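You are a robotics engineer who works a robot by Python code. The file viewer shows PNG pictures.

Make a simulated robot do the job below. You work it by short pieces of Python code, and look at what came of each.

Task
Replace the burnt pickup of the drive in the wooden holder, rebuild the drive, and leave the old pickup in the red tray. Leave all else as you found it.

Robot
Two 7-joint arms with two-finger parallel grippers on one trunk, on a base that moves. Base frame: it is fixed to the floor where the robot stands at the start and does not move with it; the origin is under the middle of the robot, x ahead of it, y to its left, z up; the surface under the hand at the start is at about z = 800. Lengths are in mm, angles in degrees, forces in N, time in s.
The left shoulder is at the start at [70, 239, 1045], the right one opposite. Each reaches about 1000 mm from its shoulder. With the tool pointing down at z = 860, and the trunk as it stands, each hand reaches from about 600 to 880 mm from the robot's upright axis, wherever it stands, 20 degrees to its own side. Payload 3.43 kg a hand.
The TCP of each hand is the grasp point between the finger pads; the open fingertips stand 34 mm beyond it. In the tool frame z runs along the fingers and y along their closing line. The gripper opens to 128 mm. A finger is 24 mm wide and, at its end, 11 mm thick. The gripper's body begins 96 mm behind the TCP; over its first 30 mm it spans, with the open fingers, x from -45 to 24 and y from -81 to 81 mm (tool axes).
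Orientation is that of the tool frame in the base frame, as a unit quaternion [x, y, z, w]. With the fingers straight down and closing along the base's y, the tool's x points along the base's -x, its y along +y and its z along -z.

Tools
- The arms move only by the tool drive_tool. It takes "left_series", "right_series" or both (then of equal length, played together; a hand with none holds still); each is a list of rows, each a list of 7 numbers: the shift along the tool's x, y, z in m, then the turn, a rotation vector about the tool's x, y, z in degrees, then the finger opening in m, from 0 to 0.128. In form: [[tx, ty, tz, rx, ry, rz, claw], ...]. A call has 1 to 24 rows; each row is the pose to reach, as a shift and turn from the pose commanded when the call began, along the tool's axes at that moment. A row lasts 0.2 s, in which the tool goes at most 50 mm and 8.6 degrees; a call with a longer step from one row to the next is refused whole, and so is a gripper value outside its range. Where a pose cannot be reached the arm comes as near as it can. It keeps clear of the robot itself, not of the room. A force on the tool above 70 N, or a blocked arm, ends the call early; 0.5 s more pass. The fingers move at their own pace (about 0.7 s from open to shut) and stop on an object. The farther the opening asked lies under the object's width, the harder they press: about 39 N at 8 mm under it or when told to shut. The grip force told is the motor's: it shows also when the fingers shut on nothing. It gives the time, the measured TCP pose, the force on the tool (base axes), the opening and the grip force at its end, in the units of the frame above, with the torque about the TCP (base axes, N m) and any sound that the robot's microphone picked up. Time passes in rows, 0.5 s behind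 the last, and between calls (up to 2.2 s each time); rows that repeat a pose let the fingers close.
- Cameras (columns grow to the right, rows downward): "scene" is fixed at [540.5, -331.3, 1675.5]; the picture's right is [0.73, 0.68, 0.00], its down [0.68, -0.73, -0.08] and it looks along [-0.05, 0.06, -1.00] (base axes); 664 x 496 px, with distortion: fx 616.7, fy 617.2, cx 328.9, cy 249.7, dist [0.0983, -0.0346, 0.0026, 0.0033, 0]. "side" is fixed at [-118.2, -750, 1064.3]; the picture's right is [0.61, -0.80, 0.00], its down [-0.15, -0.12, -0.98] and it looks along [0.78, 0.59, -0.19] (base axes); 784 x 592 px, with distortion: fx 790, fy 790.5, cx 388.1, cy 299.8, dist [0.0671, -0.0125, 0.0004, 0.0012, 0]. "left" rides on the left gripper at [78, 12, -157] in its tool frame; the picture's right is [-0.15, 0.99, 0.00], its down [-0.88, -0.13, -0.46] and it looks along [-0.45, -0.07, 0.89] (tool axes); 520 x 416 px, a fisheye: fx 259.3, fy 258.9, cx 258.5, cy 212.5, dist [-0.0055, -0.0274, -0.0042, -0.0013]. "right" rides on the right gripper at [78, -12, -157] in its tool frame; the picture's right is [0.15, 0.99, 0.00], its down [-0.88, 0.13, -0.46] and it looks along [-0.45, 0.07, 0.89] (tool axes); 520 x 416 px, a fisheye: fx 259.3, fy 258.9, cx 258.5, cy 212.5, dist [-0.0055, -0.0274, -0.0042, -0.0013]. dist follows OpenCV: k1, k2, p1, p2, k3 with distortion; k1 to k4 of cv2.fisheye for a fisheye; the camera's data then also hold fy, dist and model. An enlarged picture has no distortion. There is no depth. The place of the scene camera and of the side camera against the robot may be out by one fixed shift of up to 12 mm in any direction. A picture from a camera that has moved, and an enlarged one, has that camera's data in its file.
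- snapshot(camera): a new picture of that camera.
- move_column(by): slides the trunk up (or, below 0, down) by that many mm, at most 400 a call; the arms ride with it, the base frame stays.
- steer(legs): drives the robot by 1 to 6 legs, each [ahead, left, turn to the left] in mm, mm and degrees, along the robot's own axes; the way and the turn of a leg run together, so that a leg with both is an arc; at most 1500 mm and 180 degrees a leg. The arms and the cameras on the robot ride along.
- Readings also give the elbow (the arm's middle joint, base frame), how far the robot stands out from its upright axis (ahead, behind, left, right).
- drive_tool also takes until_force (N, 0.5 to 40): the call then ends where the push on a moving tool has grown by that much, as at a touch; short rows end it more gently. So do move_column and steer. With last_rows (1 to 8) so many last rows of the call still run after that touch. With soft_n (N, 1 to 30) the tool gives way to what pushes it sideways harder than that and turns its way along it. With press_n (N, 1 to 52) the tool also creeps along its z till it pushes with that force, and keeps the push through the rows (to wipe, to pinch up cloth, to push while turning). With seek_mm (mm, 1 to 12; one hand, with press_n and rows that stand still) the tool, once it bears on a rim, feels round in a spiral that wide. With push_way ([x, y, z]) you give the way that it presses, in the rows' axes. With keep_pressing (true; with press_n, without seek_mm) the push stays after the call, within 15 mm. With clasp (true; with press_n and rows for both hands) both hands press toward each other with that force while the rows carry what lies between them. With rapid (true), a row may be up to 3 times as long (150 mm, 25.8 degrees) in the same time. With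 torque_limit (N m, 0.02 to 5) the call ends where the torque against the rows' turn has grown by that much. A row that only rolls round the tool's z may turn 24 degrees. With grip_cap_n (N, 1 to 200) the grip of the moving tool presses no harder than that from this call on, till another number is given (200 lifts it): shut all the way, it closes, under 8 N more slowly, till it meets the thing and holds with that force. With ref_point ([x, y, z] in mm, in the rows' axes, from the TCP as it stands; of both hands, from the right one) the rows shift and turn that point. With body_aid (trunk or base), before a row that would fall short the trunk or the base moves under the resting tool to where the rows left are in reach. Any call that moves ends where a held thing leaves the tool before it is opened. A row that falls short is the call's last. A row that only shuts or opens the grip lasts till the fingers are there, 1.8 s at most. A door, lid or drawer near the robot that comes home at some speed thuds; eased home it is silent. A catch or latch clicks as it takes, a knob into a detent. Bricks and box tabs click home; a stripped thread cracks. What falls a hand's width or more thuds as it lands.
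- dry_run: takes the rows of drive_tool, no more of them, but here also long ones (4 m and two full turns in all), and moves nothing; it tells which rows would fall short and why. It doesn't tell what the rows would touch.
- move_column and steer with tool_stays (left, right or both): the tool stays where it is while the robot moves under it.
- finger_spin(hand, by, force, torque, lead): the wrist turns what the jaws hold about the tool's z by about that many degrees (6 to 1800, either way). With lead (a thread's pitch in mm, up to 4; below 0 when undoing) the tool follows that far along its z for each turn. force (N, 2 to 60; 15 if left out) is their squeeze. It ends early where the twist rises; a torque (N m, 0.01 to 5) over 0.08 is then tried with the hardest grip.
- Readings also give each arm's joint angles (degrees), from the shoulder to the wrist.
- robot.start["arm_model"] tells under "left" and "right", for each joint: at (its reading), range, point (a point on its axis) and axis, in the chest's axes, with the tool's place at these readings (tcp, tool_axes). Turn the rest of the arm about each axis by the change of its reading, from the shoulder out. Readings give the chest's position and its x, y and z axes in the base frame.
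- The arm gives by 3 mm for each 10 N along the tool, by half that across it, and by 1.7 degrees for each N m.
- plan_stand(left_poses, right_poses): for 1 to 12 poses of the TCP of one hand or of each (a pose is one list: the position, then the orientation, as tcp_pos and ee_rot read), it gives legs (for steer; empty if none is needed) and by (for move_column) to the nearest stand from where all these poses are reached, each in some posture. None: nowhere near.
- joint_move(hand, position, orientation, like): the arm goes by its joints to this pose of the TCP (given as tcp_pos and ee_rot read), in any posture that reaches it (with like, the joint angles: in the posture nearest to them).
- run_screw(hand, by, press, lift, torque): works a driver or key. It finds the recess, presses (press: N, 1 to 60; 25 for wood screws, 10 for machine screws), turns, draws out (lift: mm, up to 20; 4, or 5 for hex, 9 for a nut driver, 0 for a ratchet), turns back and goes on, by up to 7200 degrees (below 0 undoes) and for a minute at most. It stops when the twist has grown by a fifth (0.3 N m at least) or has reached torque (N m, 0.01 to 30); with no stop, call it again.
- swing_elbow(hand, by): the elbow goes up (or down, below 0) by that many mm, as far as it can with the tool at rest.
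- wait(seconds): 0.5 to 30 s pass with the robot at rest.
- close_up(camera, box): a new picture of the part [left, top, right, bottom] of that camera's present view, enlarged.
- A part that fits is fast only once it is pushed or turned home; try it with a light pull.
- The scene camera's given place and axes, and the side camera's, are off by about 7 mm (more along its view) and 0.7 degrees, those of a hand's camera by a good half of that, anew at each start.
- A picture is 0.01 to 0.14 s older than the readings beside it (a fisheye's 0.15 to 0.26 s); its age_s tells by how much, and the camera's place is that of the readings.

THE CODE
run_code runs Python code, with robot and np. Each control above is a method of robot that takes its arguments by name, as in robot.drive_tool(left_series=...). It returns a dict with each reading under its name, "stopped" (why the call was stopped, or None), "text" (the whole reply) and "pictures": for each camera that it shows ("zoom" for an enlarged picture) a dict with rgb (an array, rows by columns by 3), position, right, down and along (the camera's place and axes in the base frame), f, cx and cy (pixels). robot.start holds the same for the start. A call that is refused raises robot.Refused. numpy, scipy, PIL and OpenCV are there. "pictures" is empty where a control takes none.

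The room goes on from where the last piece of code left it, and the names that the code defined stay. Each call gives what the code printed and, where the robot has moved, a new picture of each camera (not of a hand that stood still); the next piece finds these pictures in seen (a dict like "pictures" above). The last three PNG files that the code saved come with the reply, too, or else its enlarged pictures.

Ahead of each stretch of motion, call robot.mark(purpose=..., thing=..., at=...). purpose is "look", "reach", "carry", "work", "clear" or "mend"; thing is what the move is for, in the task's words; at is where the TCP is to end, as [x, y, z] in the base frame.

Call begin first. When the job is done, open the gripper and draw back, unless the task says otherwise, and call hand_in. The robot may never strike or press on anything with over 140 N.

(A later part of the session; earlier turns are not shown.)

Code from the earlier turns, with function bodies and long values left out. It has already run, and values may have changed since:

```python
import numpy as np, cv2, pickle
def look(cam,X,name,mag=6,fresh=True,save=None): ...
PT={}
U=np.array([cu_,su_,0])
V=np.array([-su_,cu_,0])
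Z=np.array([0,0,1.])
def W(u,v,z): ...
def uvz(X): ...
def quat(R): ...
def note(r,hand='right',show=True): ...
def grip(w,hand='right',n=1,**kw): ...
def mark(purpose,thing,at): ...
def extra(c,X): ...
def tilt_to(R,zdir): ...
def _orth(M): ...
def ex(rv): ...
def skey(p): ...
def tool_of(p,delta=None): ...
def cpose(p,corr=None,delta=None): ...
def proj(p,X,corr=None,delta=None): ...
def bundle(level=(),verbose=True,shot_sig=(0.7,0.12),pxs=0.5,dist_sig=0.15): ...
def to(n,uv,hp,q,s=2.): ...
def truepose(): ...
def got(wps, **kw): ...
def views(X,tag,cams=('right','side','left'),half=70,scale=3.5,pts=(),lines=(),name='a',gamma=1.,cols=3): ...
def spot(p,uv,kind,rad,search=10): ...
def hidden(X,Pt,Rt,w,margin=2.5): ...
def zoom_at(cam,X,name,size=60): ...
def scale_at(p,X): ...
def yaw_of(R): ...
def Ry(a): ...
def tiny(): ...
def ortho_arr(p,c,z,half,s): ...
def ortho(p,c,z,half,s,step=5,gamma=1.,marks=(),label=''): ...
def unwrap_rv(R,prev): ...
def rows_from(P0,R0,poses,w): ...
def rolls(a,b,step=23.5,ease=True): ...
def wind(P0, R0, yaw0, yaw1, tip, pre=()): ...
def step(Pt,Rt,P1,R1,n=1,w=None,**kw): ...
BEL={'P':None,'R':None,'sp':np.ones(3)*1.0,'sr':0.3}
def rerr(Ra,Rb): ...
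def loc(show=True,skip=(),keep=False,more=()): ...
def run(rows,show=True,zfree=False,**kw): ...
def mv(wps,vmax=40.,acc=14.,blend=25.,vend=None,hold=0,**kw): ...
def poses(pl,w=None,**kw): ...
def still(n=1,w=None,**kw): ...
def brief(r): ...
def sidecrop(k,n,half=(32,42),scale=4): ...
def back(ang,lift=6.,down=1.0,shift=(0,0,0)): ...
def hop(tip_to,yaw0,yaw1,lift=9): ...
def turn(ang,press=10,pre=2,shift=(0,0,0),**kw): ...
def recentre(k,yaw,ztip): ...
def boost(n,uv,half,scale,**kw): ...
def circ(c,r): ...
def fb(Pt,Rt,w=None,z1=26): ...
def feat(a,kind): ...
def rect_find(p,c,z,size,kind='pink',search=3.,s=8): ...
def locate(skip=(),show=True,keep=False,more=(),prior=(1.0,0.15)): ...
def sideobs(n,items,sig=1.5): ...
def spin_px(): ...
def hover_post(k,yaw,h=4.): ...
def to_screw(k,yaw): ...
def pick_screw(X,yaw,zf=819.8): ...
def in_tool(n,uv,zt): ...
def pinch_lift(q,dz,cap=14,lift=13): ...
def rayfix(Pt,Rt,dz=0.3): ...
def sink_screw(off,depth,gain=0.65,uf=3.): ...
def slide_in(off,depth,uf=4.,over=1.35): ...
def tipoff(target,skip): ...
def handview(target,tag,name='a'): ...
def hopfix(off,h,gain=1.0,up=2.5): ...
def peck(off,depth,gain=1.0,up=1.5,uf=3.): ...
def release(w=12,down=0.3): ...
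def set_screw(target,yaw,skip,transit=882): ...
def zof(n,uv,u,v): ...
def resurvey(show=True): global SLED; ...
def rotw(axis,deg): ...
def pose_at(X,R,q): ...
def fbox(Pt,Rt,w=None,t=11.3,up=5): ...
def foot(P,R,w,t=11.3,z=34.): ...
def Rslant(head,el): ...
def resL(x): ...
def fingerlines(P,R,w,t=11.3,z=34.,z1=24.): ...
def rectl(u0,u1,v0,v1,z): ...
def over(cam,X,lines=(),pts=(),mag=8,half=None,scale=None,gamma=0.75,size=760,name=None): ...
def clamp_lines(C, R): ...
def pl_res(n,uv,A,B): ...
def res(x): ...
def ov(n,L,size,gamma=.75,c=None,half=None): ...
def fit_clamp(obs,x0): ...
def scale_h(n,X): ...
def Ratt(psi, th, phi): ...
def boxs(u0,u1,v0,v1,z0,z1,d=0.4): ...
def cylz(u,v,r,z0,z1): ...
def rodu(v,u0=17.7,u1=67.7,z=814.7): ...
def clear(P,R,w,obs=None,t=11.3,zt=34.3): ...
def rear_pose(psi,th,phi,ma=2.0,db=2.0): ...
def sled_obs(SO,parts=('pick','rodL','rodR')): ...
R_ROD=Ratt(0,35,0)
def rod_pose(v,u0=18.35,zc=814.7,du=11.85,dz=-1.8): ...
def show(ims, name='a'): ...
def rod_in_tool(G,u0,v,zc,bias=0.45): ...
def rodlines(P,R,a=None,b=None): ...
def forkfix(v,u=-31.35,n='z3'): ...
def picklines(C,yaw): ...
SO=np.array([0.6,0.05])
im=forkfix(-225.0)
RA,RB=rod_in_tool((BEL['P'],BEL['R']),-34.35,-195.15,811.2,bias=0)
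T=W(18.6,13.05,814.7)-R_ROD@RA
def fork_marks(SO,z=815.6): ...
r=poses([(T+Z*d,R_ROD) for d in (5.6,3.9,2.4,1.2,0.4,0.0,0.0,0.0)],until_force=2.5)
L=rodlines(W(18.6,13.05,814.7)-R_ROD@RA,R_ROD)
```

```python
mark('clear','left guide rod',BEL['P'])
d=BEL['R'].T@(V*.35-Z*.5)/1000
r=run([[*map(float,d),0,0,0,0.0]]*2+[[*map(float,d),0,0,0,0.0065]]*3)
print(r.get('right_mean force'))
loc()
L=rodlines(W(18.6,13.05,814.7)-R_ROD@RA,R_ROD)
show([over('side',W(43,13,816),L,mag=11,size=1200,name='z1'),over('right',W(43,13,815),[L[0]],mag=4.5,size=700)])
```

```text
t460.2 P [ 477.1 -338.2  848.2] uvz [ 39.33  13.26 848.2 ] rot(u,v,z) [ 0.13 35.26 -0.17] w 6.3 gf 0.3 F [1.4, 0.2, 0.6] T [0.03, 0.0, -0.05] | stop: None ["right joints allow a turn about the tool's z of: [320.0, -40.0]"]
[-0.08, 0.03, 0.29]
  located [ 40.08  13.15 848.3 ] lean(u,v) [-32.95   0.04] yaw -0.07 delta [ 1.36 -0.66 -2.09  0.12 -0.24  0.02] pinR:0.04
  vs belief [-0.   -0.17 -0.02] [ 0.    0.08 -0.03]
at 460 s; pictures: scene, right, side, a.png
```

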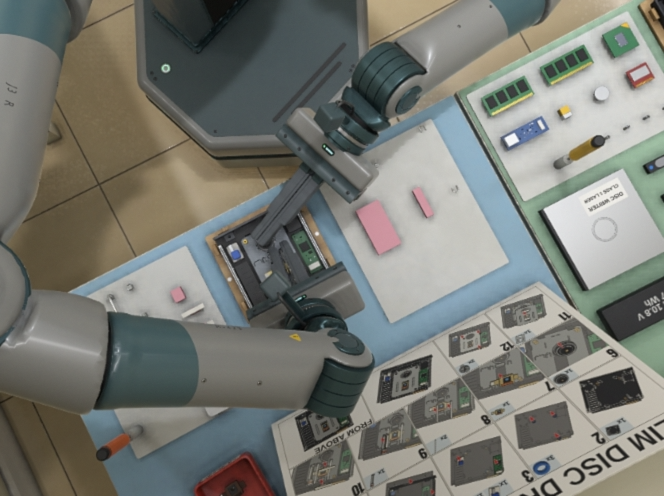

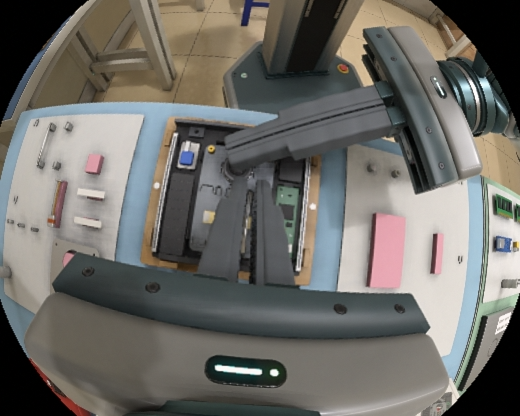

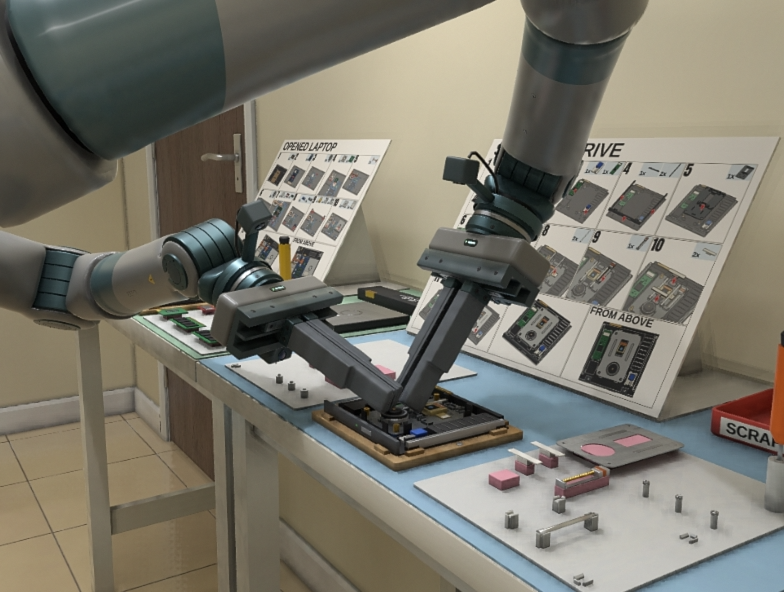

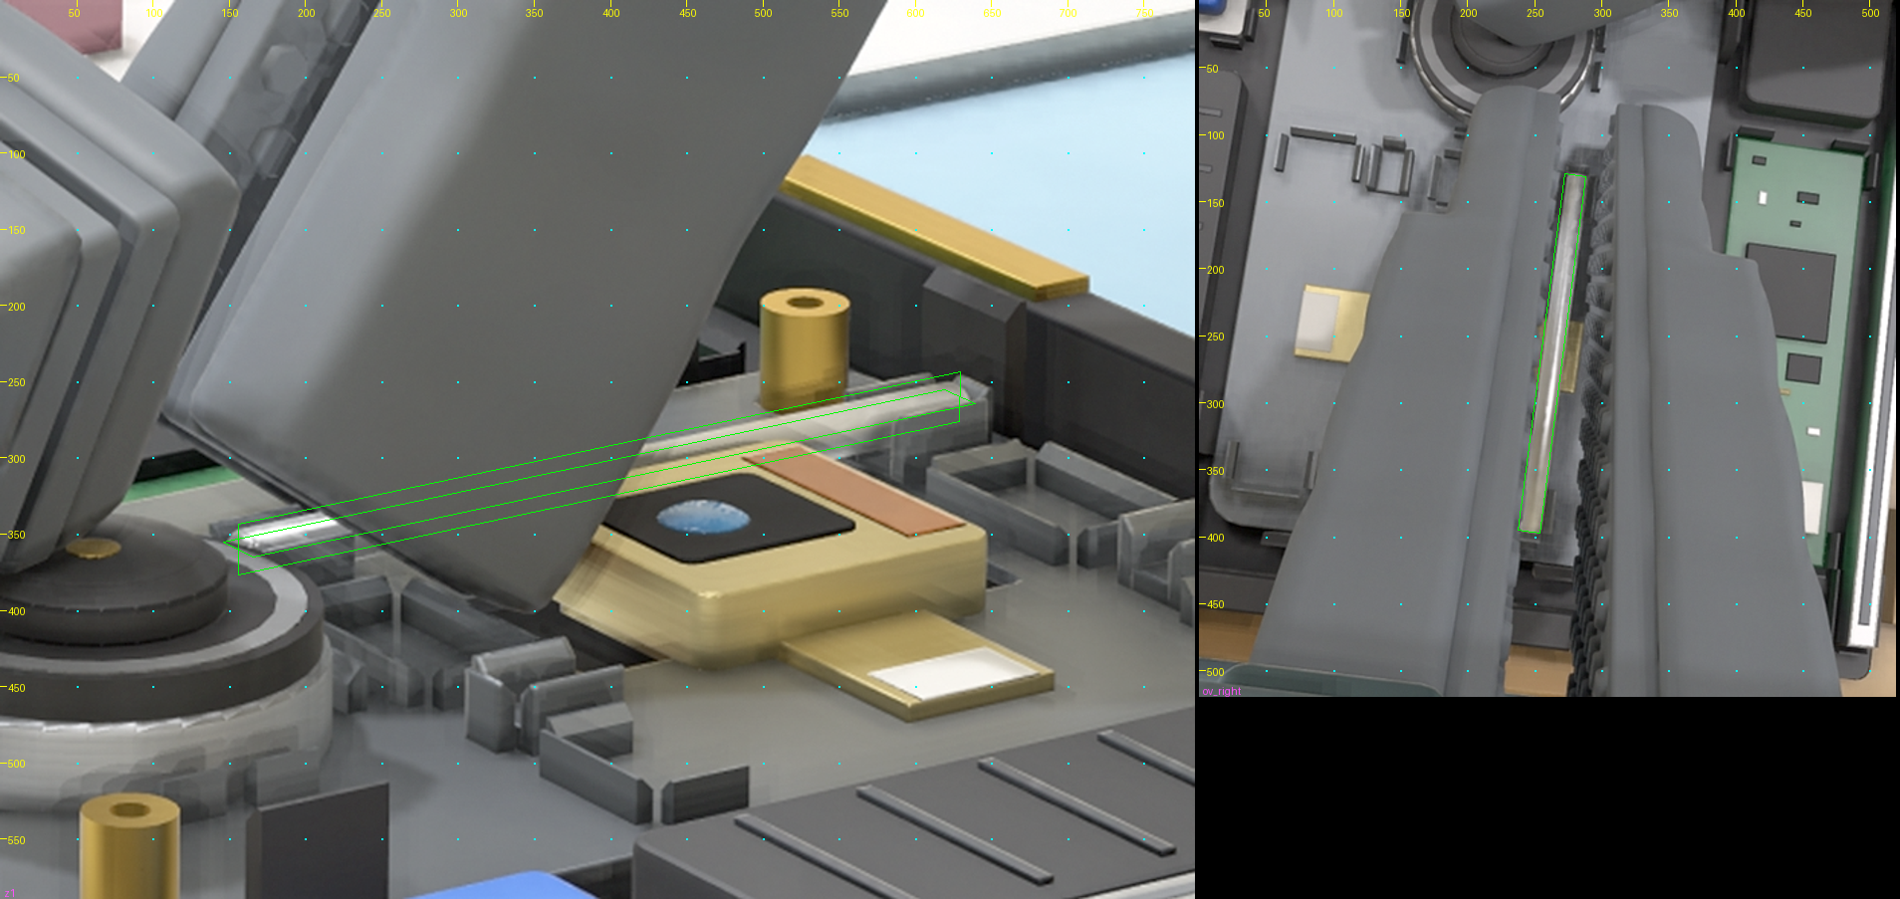

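```python
BEL['P']=BEL['P']-Z*.7
T=rod_pose(-225.0,-34.35,811.2,du=12.05,dz=-1.7)
mark('reach','right guide rod',T)
r=mv([(BEL['P']+Z*22+U*2,R_ROD,6.5),(T+Z*25+V*18+U*4,R_ROD,9.5),(T+Z*6.5,R_ROD,9.5)],blend=[12,14],hold=3)
loc()
L=fingerlines(BEL['P'],BEL['R'],r['right_grip_width'])
show([over('side',W(-20,-225,816),L,mag=8,size=1100,name='z1'),forkfix(-195.15)])
resurvey(); look('scene',W(40,0,815),'s1',9)
ortho('s1',(42,0),816.15,(30,30),13,step=2,gamma=.8).save('b.png')
```

```text
t462.9 P [ 346.  -544.2  849. ] uvz [ -12.87 -225.28  849.  ] rot(u,v,z) [ 0.03 35.11 -0.04] w 8.0 gf 0.1 F [-0.6, -0.3, 0.6] T [-0.01, -0.01, -0.03] | stop: None ["right joints allow a turn about the tool's z of: [350.0, -30.0]"]
  located [ -12.78 -225.05  849.82] lean(u,v) [-32.94   0.08] yaw -0.07 delta [-0.37  0.44 -1.54  0.07 -0.19 -0.03] w1:0.02
  vs belief [-0.15 -0.05 -0.91] [ 0.05  0.09 -0.07]
survey bC -0.01 -0.07 | w1 +0.02 -0.07 | w2 -0.03 -0.07 | w3 -0.00 -0.10 SLED [-0.29  0.29]
at 463 s; pictures: scene, right, side, a.png, b.png
```

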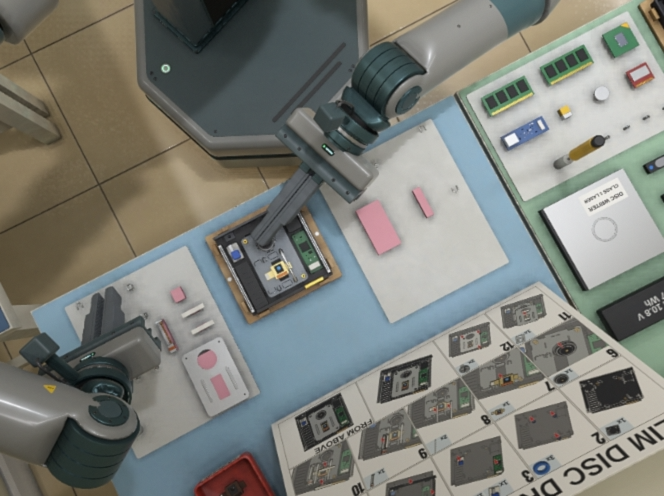

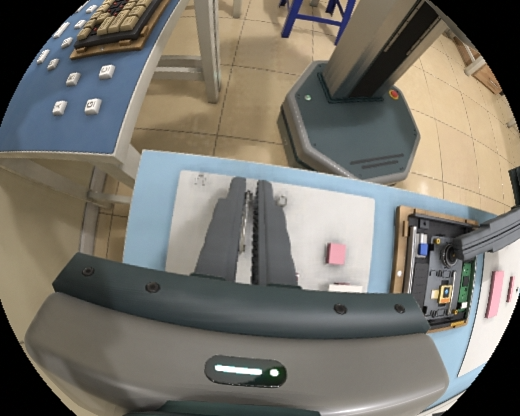

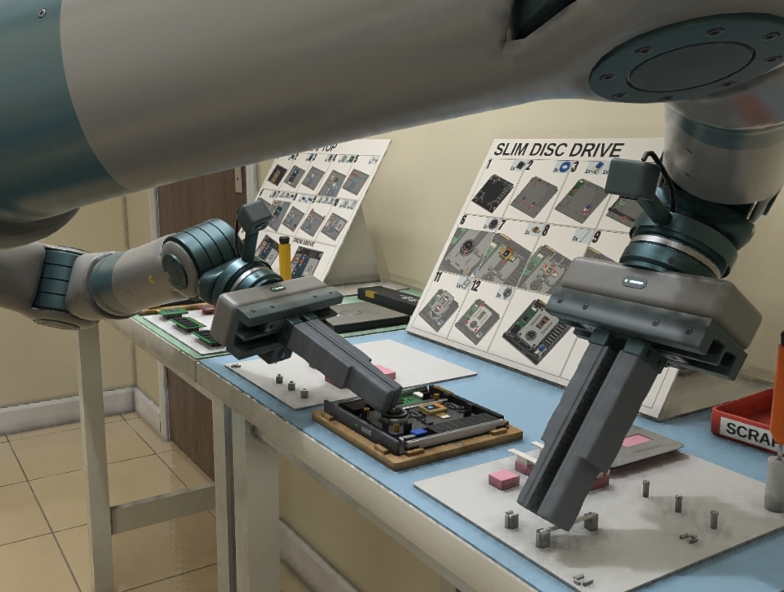

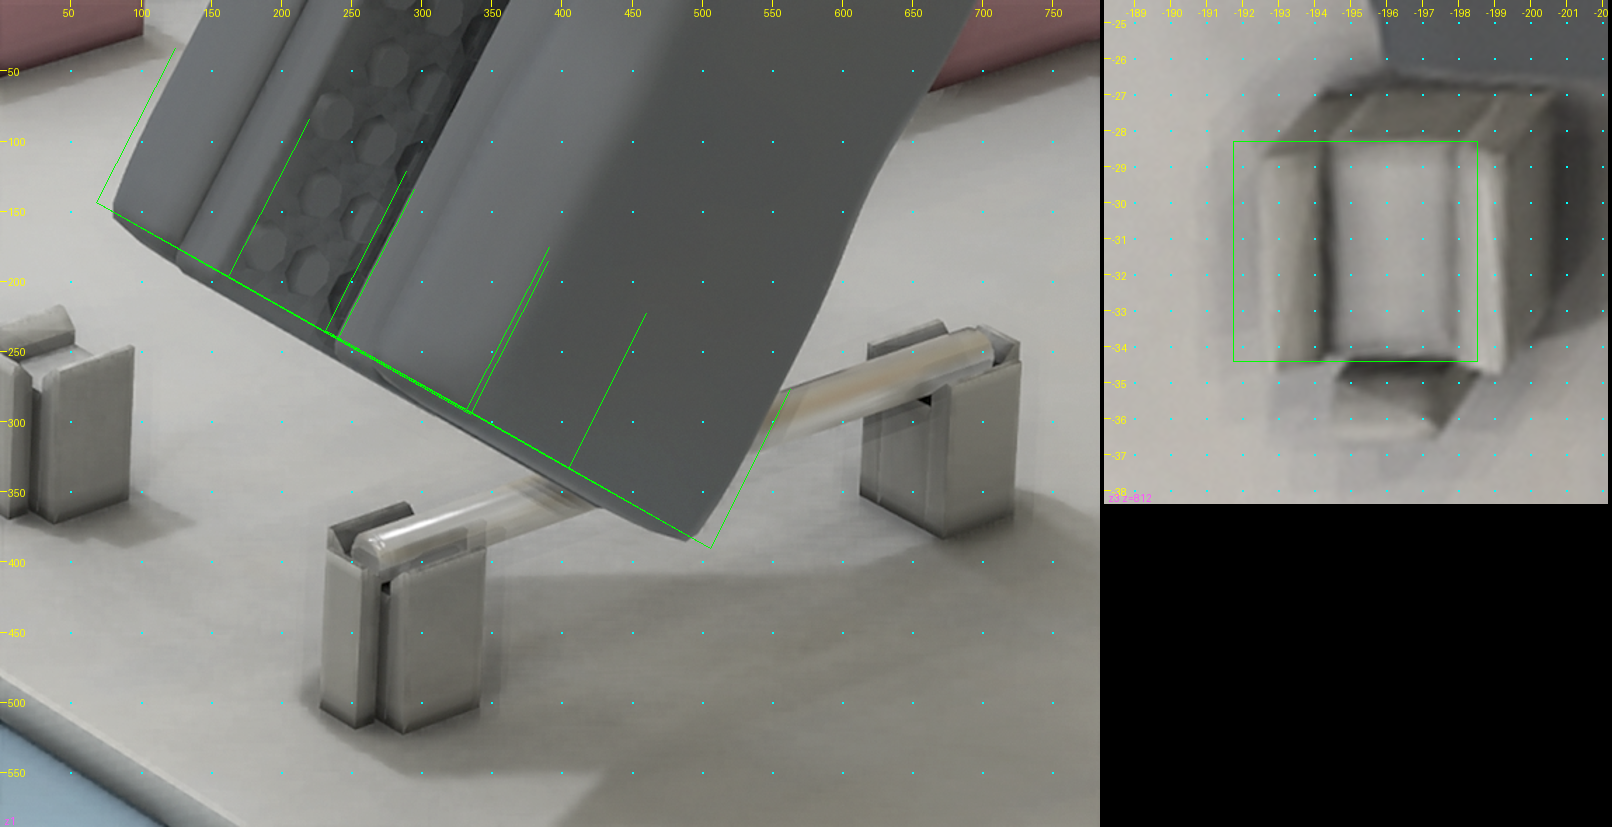

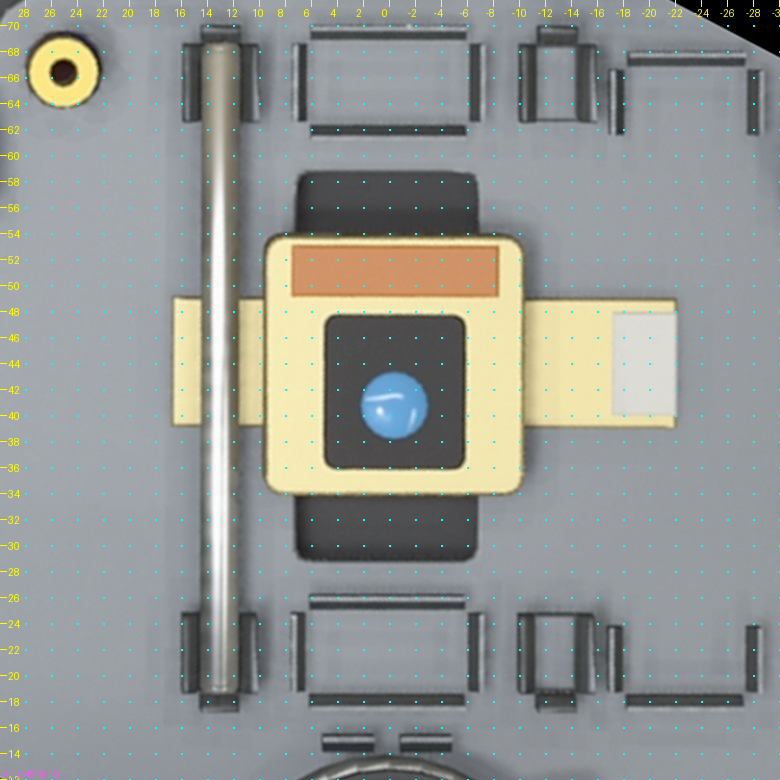

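```python
BEL['P']=BEL['P']+U*.15+V*.7-Z*.5
r=poses([(T+Z*d,R_ROD) for d in (4.2,2.9,1.8,0.9,0.2,0,0,0)],until_force=2.5)
print(r.get('right_mean force'))
L=fingerlines(BEL['P'],BEL['R'],r['right_grip_width'])
im=forkfix(-195.15)
show([over('side',W(-20,-225,812),L,mag=8,size=1100,name='z1'),im])
```

```text
t464.7 P [ 345.3 -543.7  846.4] uvz [ -13.7  -225.05  846.4 ] rot(u,v,z) [ 0.03 35.11 -0.04] w 8.0 gf 0.0 F [-0.2, 0.1, -0.1] T [0.03, 0.0, -0.03] | stop: None ["right joints allow a turn about the tool's z of: [350.0, -30.0]"]
[0.24, 0.09, 0.54]
at 465 s; pictures: scene, right, side, a.png
```

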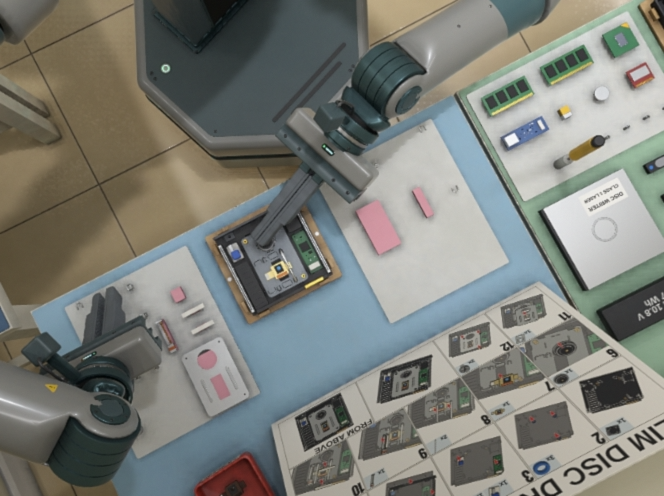

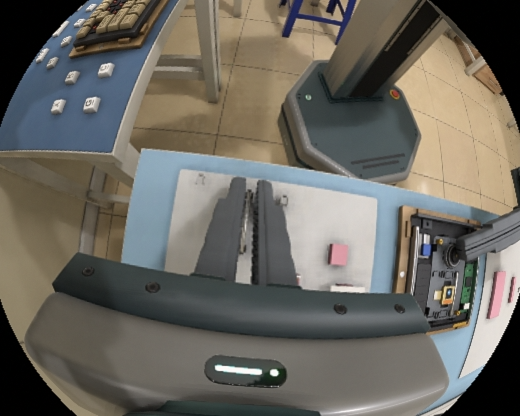

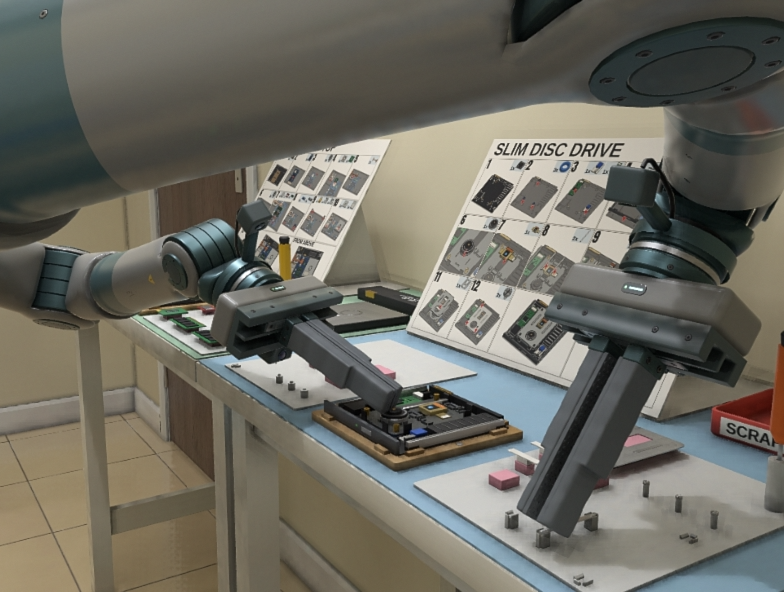

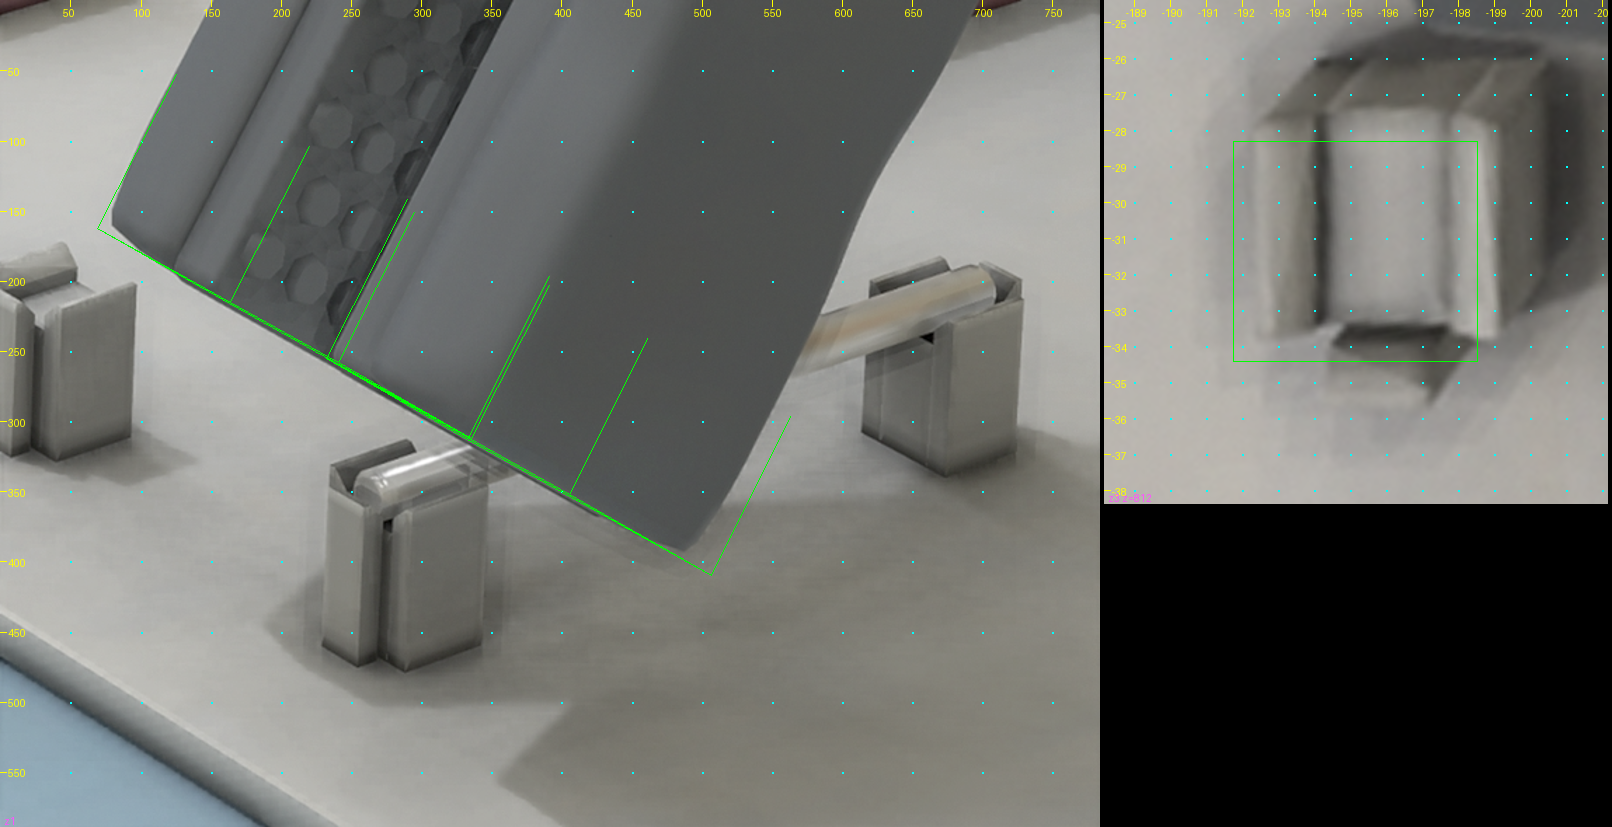

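```python
d=BEL['R'].T@(U*.5-V*.55-Z*.2)/1000
r=run([[*map(float,d),0,0,0,0.008]]+[[*map(float,d),0,0,0,0.0]]*3,grip_cap_n=20)
print(r.get('right_mean force'))
BEL['P']=T+Z*.15-U*.1
L=fingerlines(BEL['P'],BEL['R'],r['right_grip_width'])
im=forkfix(-195.15)
show([over('side',W(-20,-225,812),L,mag=8,size=1100,name='z1'),im])
```

```text
t465.9 P [ 346.  -544.8  845.4] uvz [ -12.66 -225.84  845.4 ] rot(u,v,z) [ 0.03 35.11 -0.04] w 2.0 gf 20.9 F [0.2, 0.5, -1.0] T [-0.02, 0.02, 0.01] | stop: None ["right joints allow a turn about the tool's z of: [350.0, -30.0]"]
[-1.12, 0.34, 1.1]
at 466 s; pictures: scene, right, side, a.png
```

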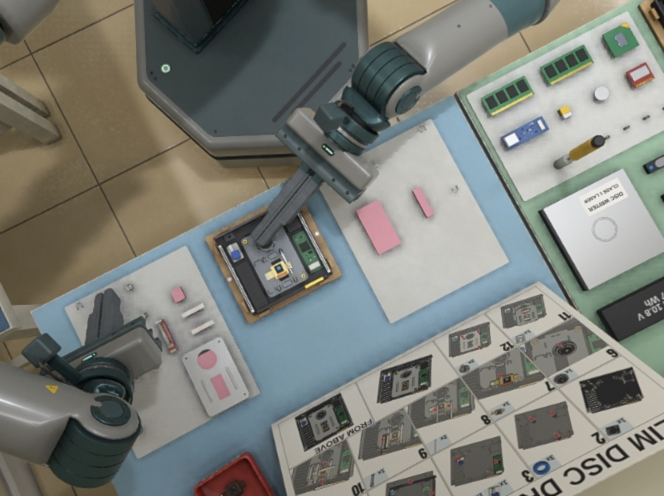

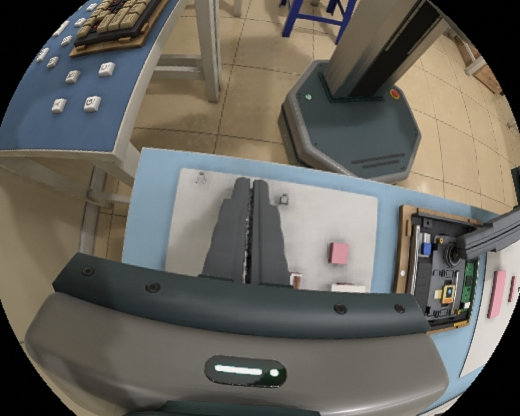

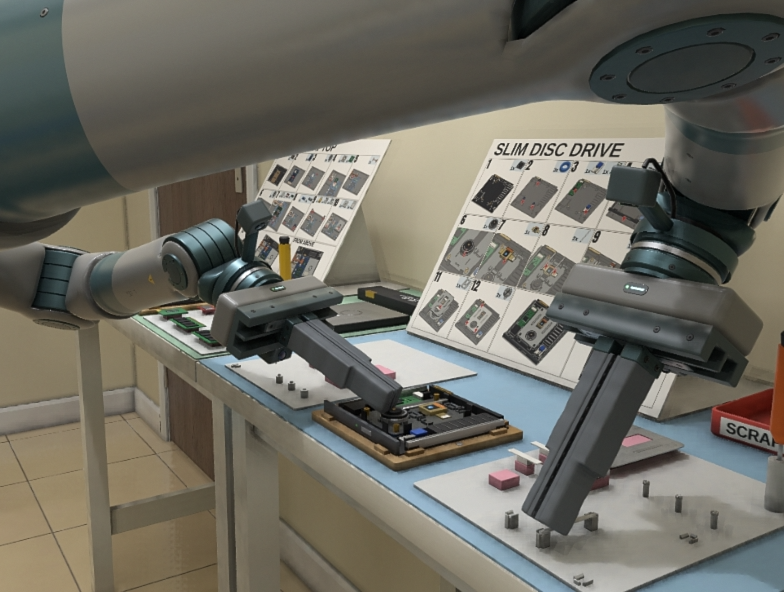

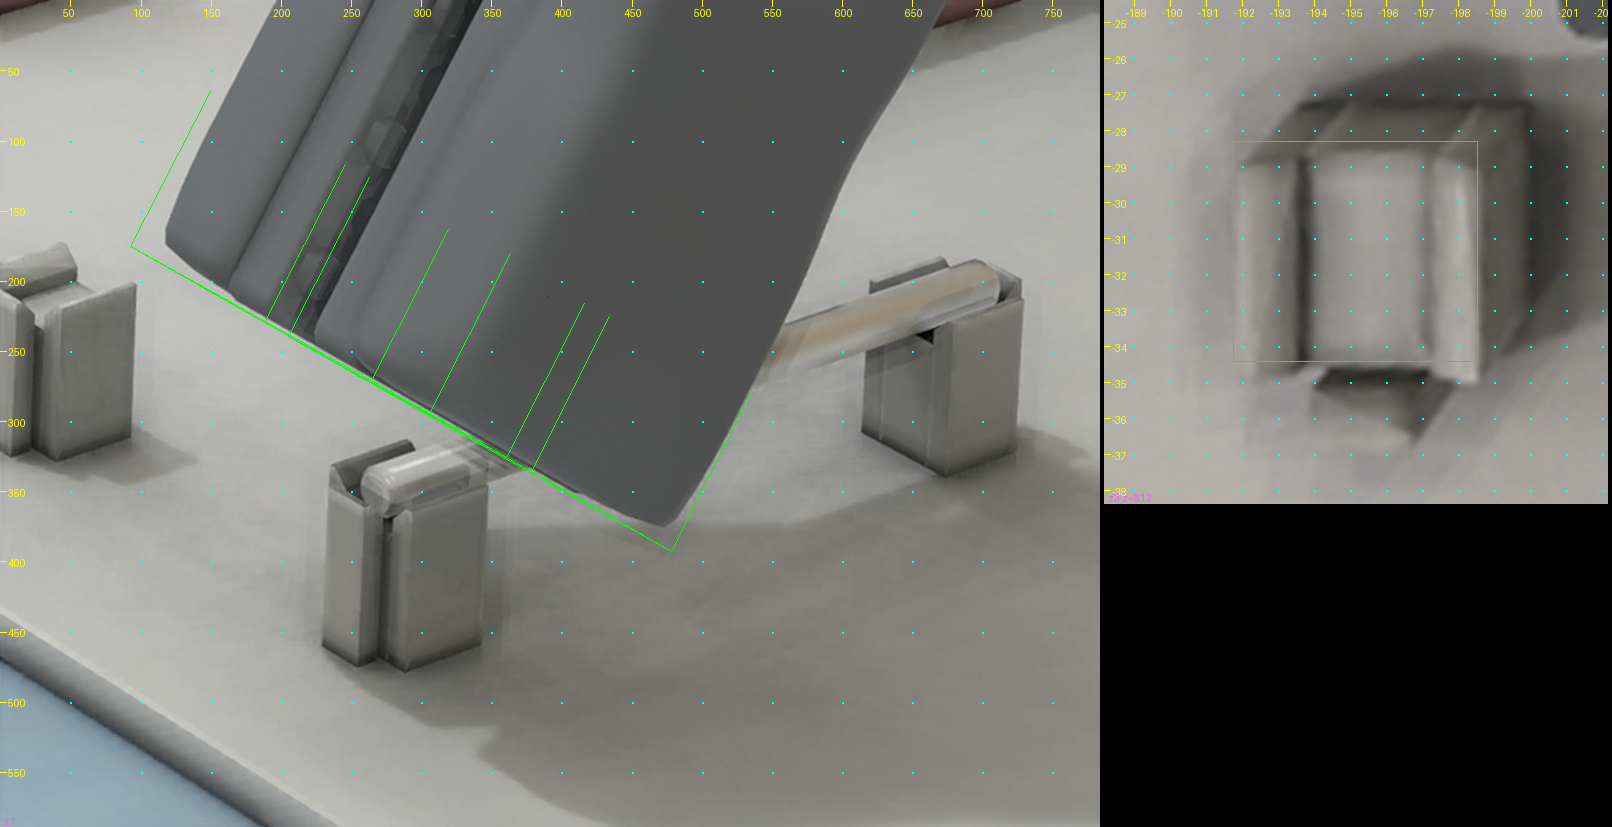

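```python
BEL['P']=BEL['P']+U*.55+Z*.3
RA,RB=rod_in_tool((BEL['P'],BEL['R']),-34.05,-225.0,811.55,bias=0); RA[1]=RB[1]=0; print(RA,RB)
SO=np.array([0.6,0.0])
T=W(18.6,-13.0,814.7)-R_ROD@RA; print(uvz(T),{k:x for k,x in clear(T,R_ROD,7,sled_obs(SO+[0,0],('pick','rodL'))).items() if x<3})
mark('carry','right guide rod',T)
r=mv([(BEL['P']+Z*26,R_ROD,None),(T+Z*24-V*20+U*4,R_ROD,None),(T+Z*6.0,R_ROD,None)],blend=[14,14],hold=3)
loc(show=2); print(uvz(BEL['P']+BEL['R']@RA),uvz(BEL['P']+BEL['R']@RB),r['left_ft_force'])
L=rodlines(BEL['P'],BEL['R'])
look('right',W(22,13,815),'z3',8)
show([over('side',W(42,-13,819),L,mag=10,size=1200,name='z1'),ortho('z3',(21,13),815.6,(8,10),30,step=1,marks=fork_marks(SO),gamma=.8)])
```

```text
[-1.09  0.   39.69] [-42.05   0.    11.01]
[ 40.47 -13.   847.83] {'forks': 1.28, 'sock': 1.04, 'lsg': 2.48, 'sled': 1.2, 'pick': 0.46}
t468.4 P [ 468.  -364.1  855. ] uvz [ 39.7  -14.19 855.  ] rot(u,v,z) [ 0.03 35.11 -0.04] w 2.0 gf 20.6 F [-0.6, -0.2, 0.5] T [-0.02, 0.0, 0.0] | stop: None ["right joints allow a turn about the tool's z of: [320.0, -40.0]"]
  located [ 39.38 -14.73 855.1 ] lean(u,v) [-32.93   0.02] yaw -0.04 delta [-0.32 -0.44 -1.83  0.06 -0.06 -0.01] pinR:0.05 w1:0.07 w2:0.02 w3:0.01
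  vs belief [-1.1  -1.73  1.27] [-0.01  0.08 -0.04]
[ 17.46 -14.72 822.  ] [ 67.46 -14.76 821.93] [0.3, 0.2, 18.1]
at 468 s; pictures: scene, right, side, a.png
```

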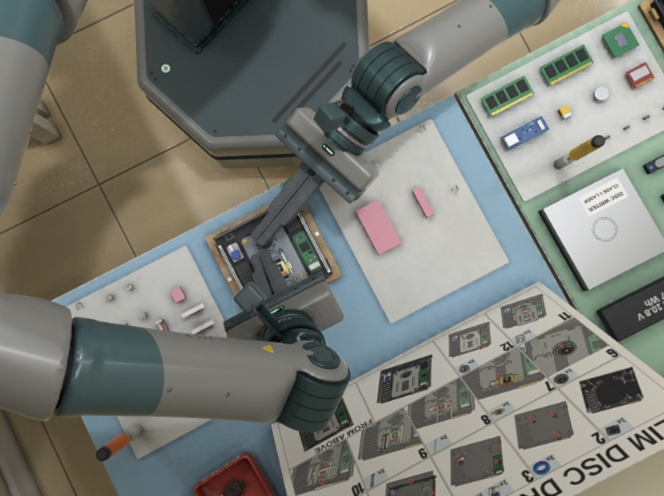

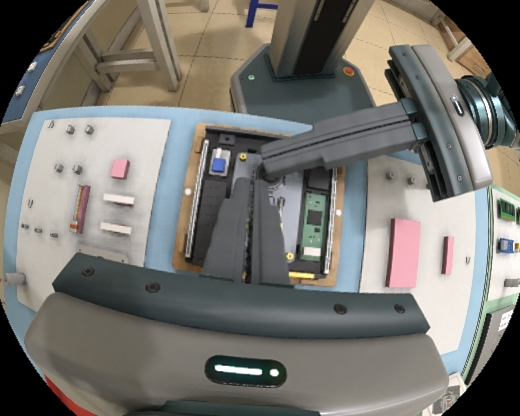

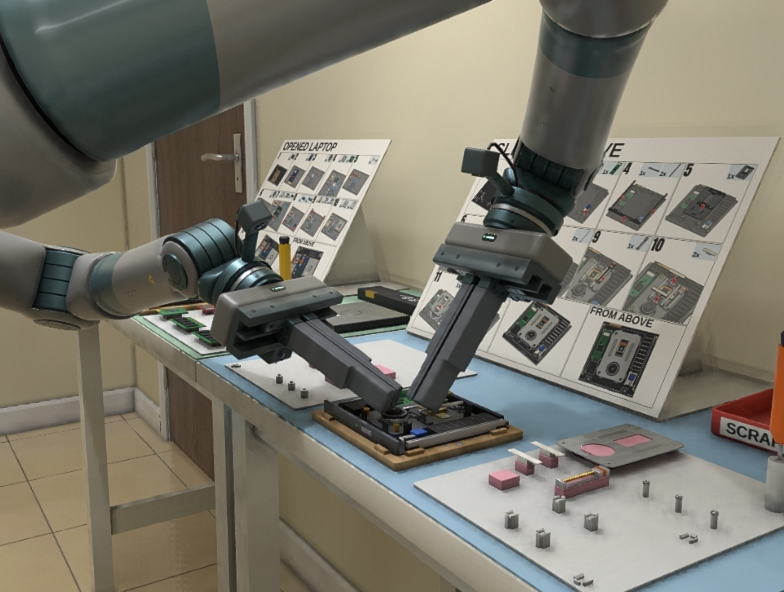

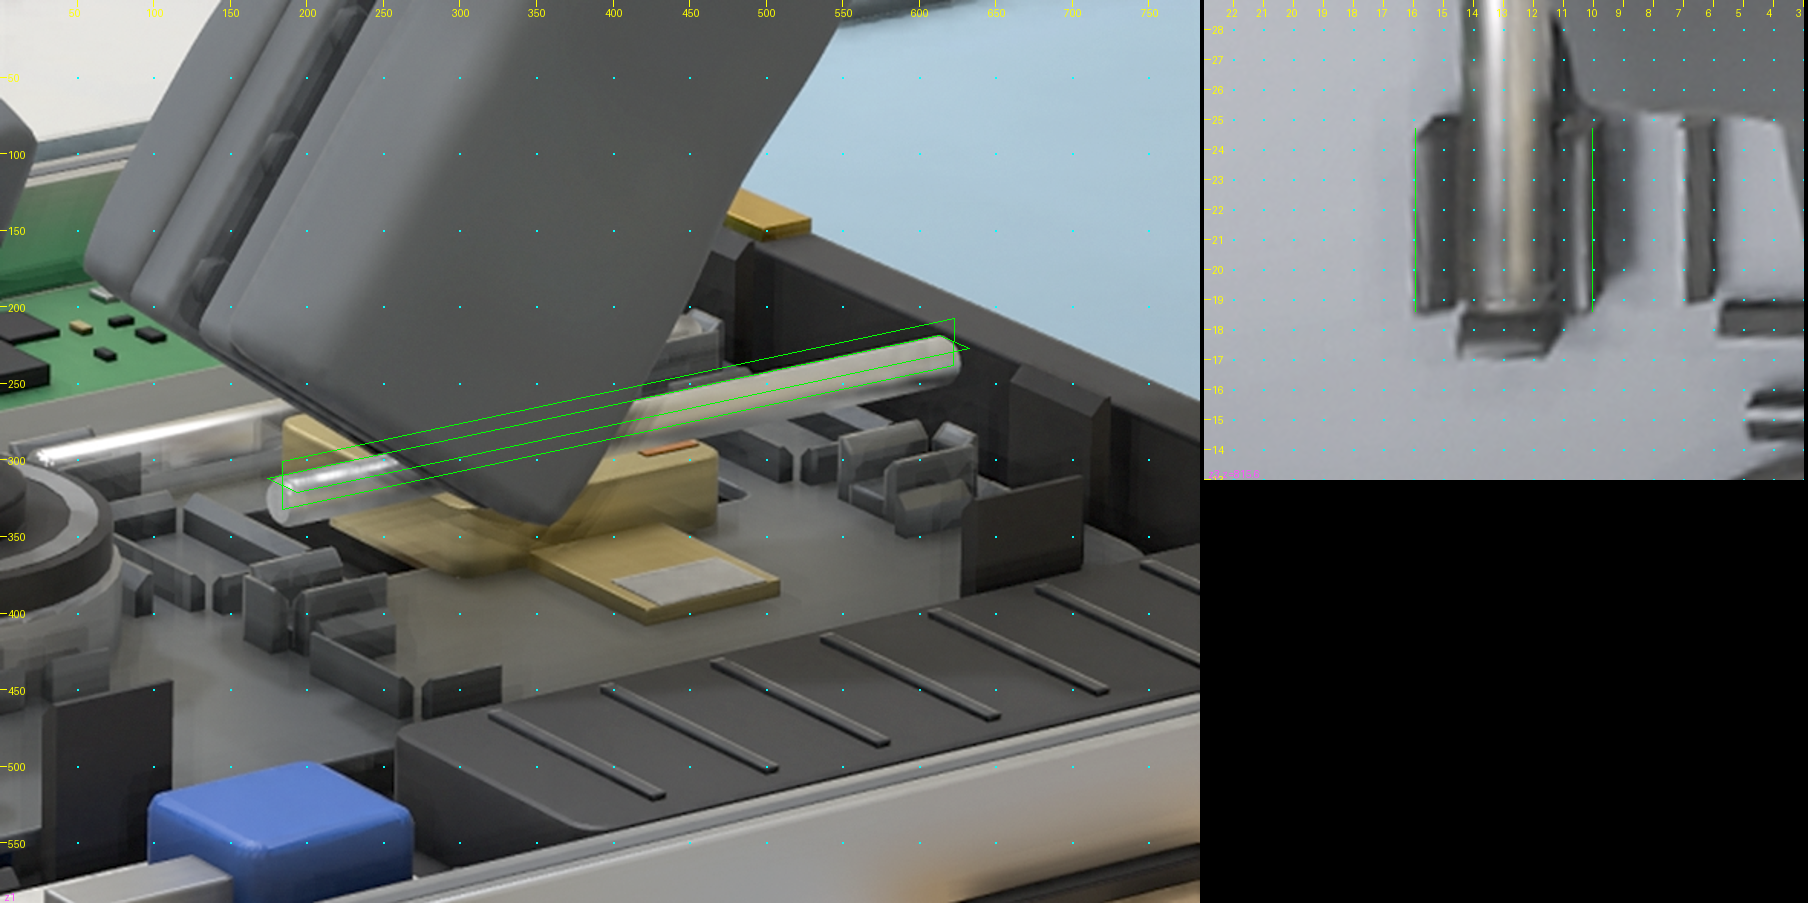

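```python
BEL['P']=BEL['P']+U*.2+V*.3-Z*1.05
r=poses([(T+Z*d,R_ROD) for d in (5.6,4.2,2.6,1.3,0.4,0.0,0.0,0.0)],until_force=2.5)
BEL['sp']=np.array([.6,.6,.5])
loc(); print(uvz(BEL['P']+BEL['R']@RA),uvz(BEL['P']+BEL['R']@RB),r.get('right_mean force'))
L=rodlines(W(18.6,-13.0,814.4)-R_ROD@RA,R_ROD)
look('right',W(22,13,815),'z3',8)
show([over('side',W(43,-13,816),L,mag=11,size=1200,name='z1'),ortho('z3',(21,13),815.6,(8,10),30,step=1,marks=fork_marks(SO),gamma=.8)])
```

```text
t470.6 P [ 469.4 -363.2  849.1] uvz [ 40.7  -12.87 849.1 ] rot(u,v,z) [-0.12 34.6  -0.02] w 2.0 gf 20.6 F [-0.3, 0.7, -0.3] T [0.02, 0.04, -0.01] | stop: stopped in row 8 (right hand): the force on the tool changed by as much as was asked; the commanded pose now lies on the row's line, as far along as the tool got ["right joints allow a turn about the tool's z of: [320.0, -40.0]", "stopped in row 8 (right hand): the force on the tool changed by as much as was asked; the commanded pose now lies on the row's line, as far along as the tool got"]
  located [ 41.19 -12.82 849.08] lean(u,v) [-32.75  -0.01] yaw -0.05 delta [ 0.78 -0.49 -1.13  0.01  0.09 -0.09] pinR:0.03 w1:0.10 w2:0.03 w3:0.03
  vs belief [ 0.72  0.18 -0.02] [-0.05 -0.14 -0.05]
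[ 19.4  -12.83 815.89] [ 69.4  -12.87 816.01] [-0.36, 0.08, 1.42]
at 471 s; pictures: scene, right, side, a.png
```

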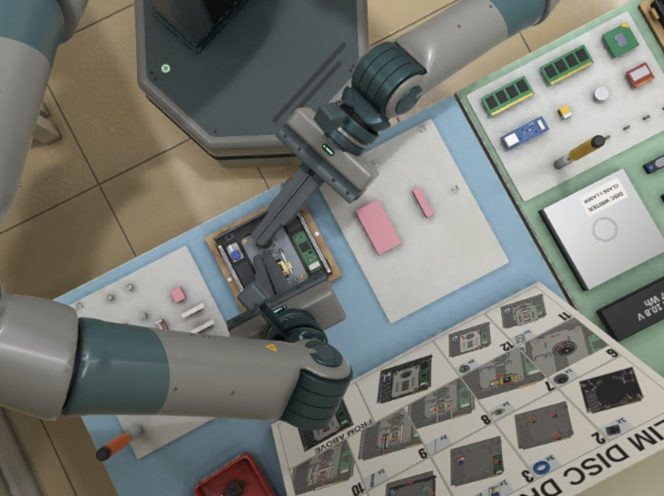

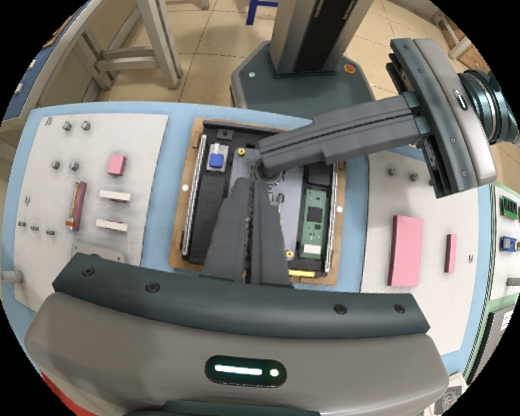

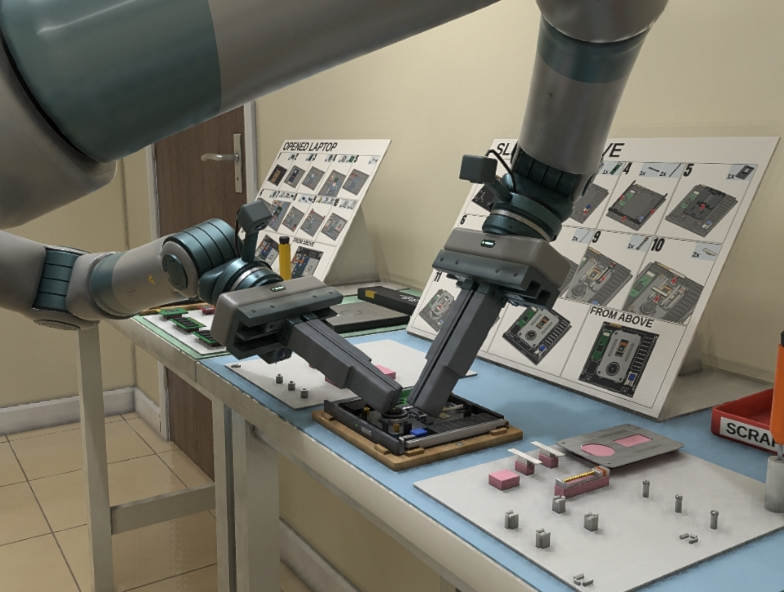

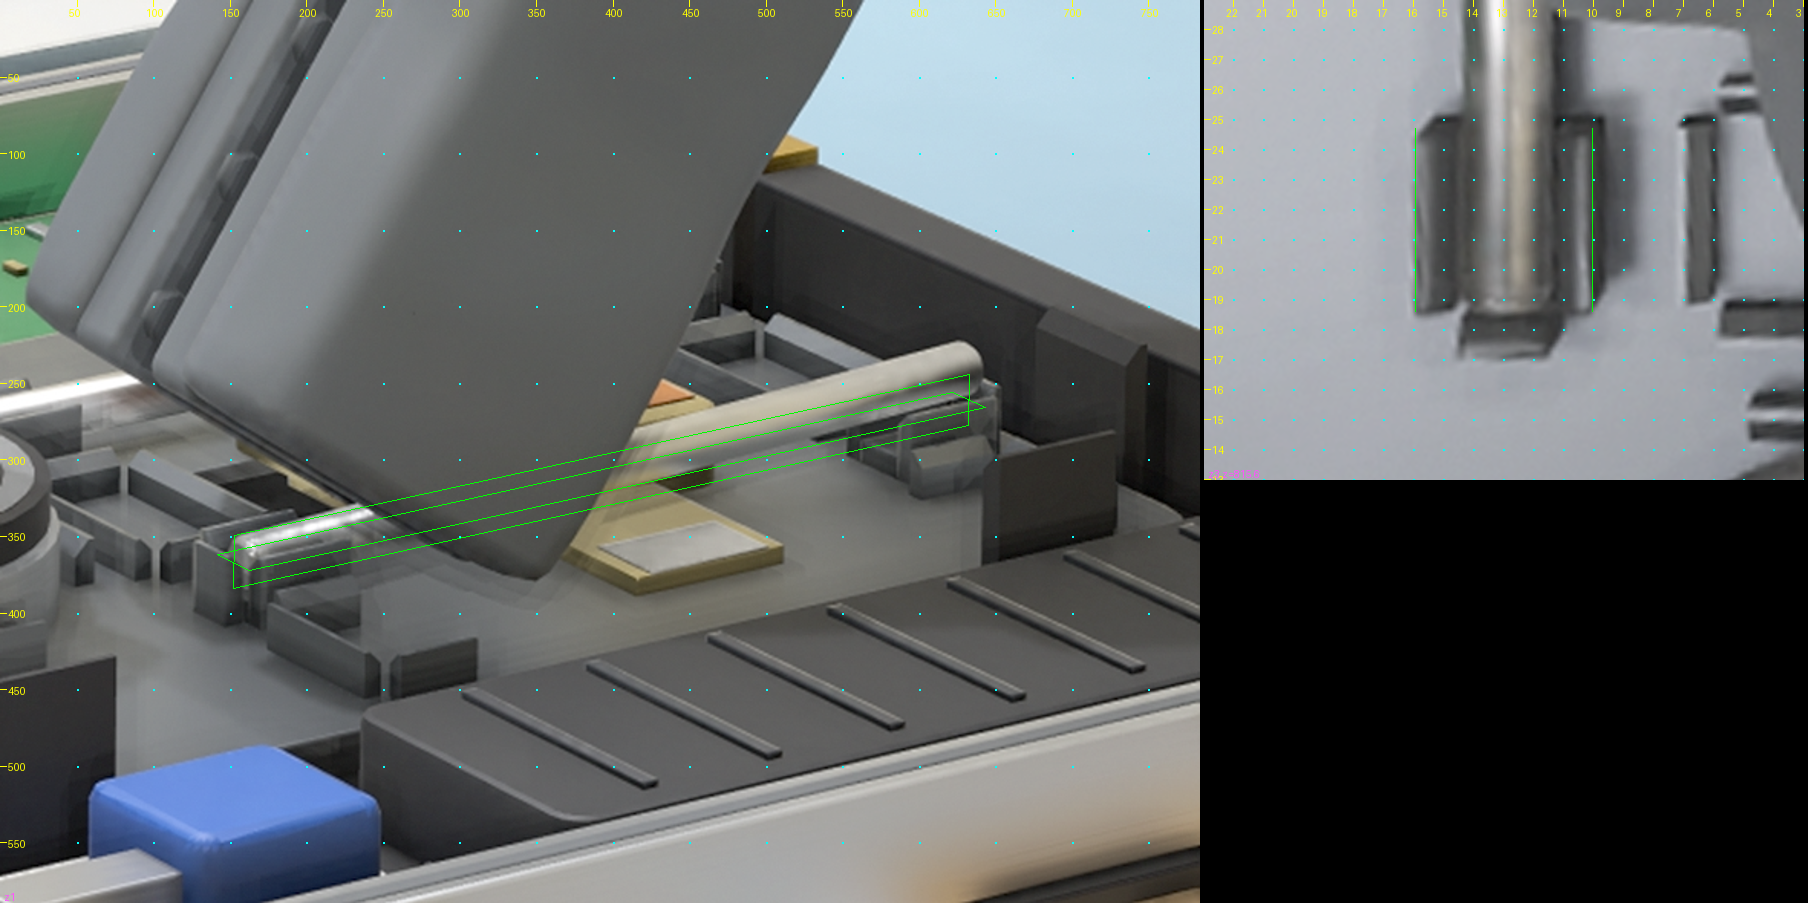

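```python
mark('carry','right guide rod',BEL['P']-U*.8)
d1=BEL['R'].T@(-U*.6+Z*.5-V*.1)/1000; d=BEL['R'].T@(-U*.9-V*.15+Z*.1)/1000
r=run([[*map(float,d1),0,0,0,0.0]]+[[*map(float,d),0,0,0,0.0]]*3+[[*map(float,d),0,0,0,0.0065]]*3)
print(r.get('right_mean force'))
loc()
show([over('side',W(43,-13,816),L,mag=11,size=1200,name='z1'),over('right',W(43,-13,815),[L[0]],mag=4.5,size=700)])
```

```text
t472.9 P [ 468.1 -363.6  850.4] uvz [ 39.62 -13.69 850.4 ] rot(u,v,z) [ 0.09 34.77 -0.27] w 6.2 gf 0.0 F [0.5, 0.3, -0.5] T [0.05, 0.0, -0.02] | stop: None ["right joints allow a turn about the tool's z of: [320.0, -40.0]"]
[0.24, 0.08, 0.08]
  located [ 40.44 -13.16 848.91] lean(u,v) [-32.72   0.02] yaw -0.09 delta [-1.3   1.39 -1.21  0.05 -0.02  0.04] pinR:0.04 w1:0.09 w2:0.06 w3:0.08
  vs belief [ 0.15 -0.19 -0.27] [ 0.01 -0.04 -0.05]
at 473 s; pictures: scene, right, side, a.png
```

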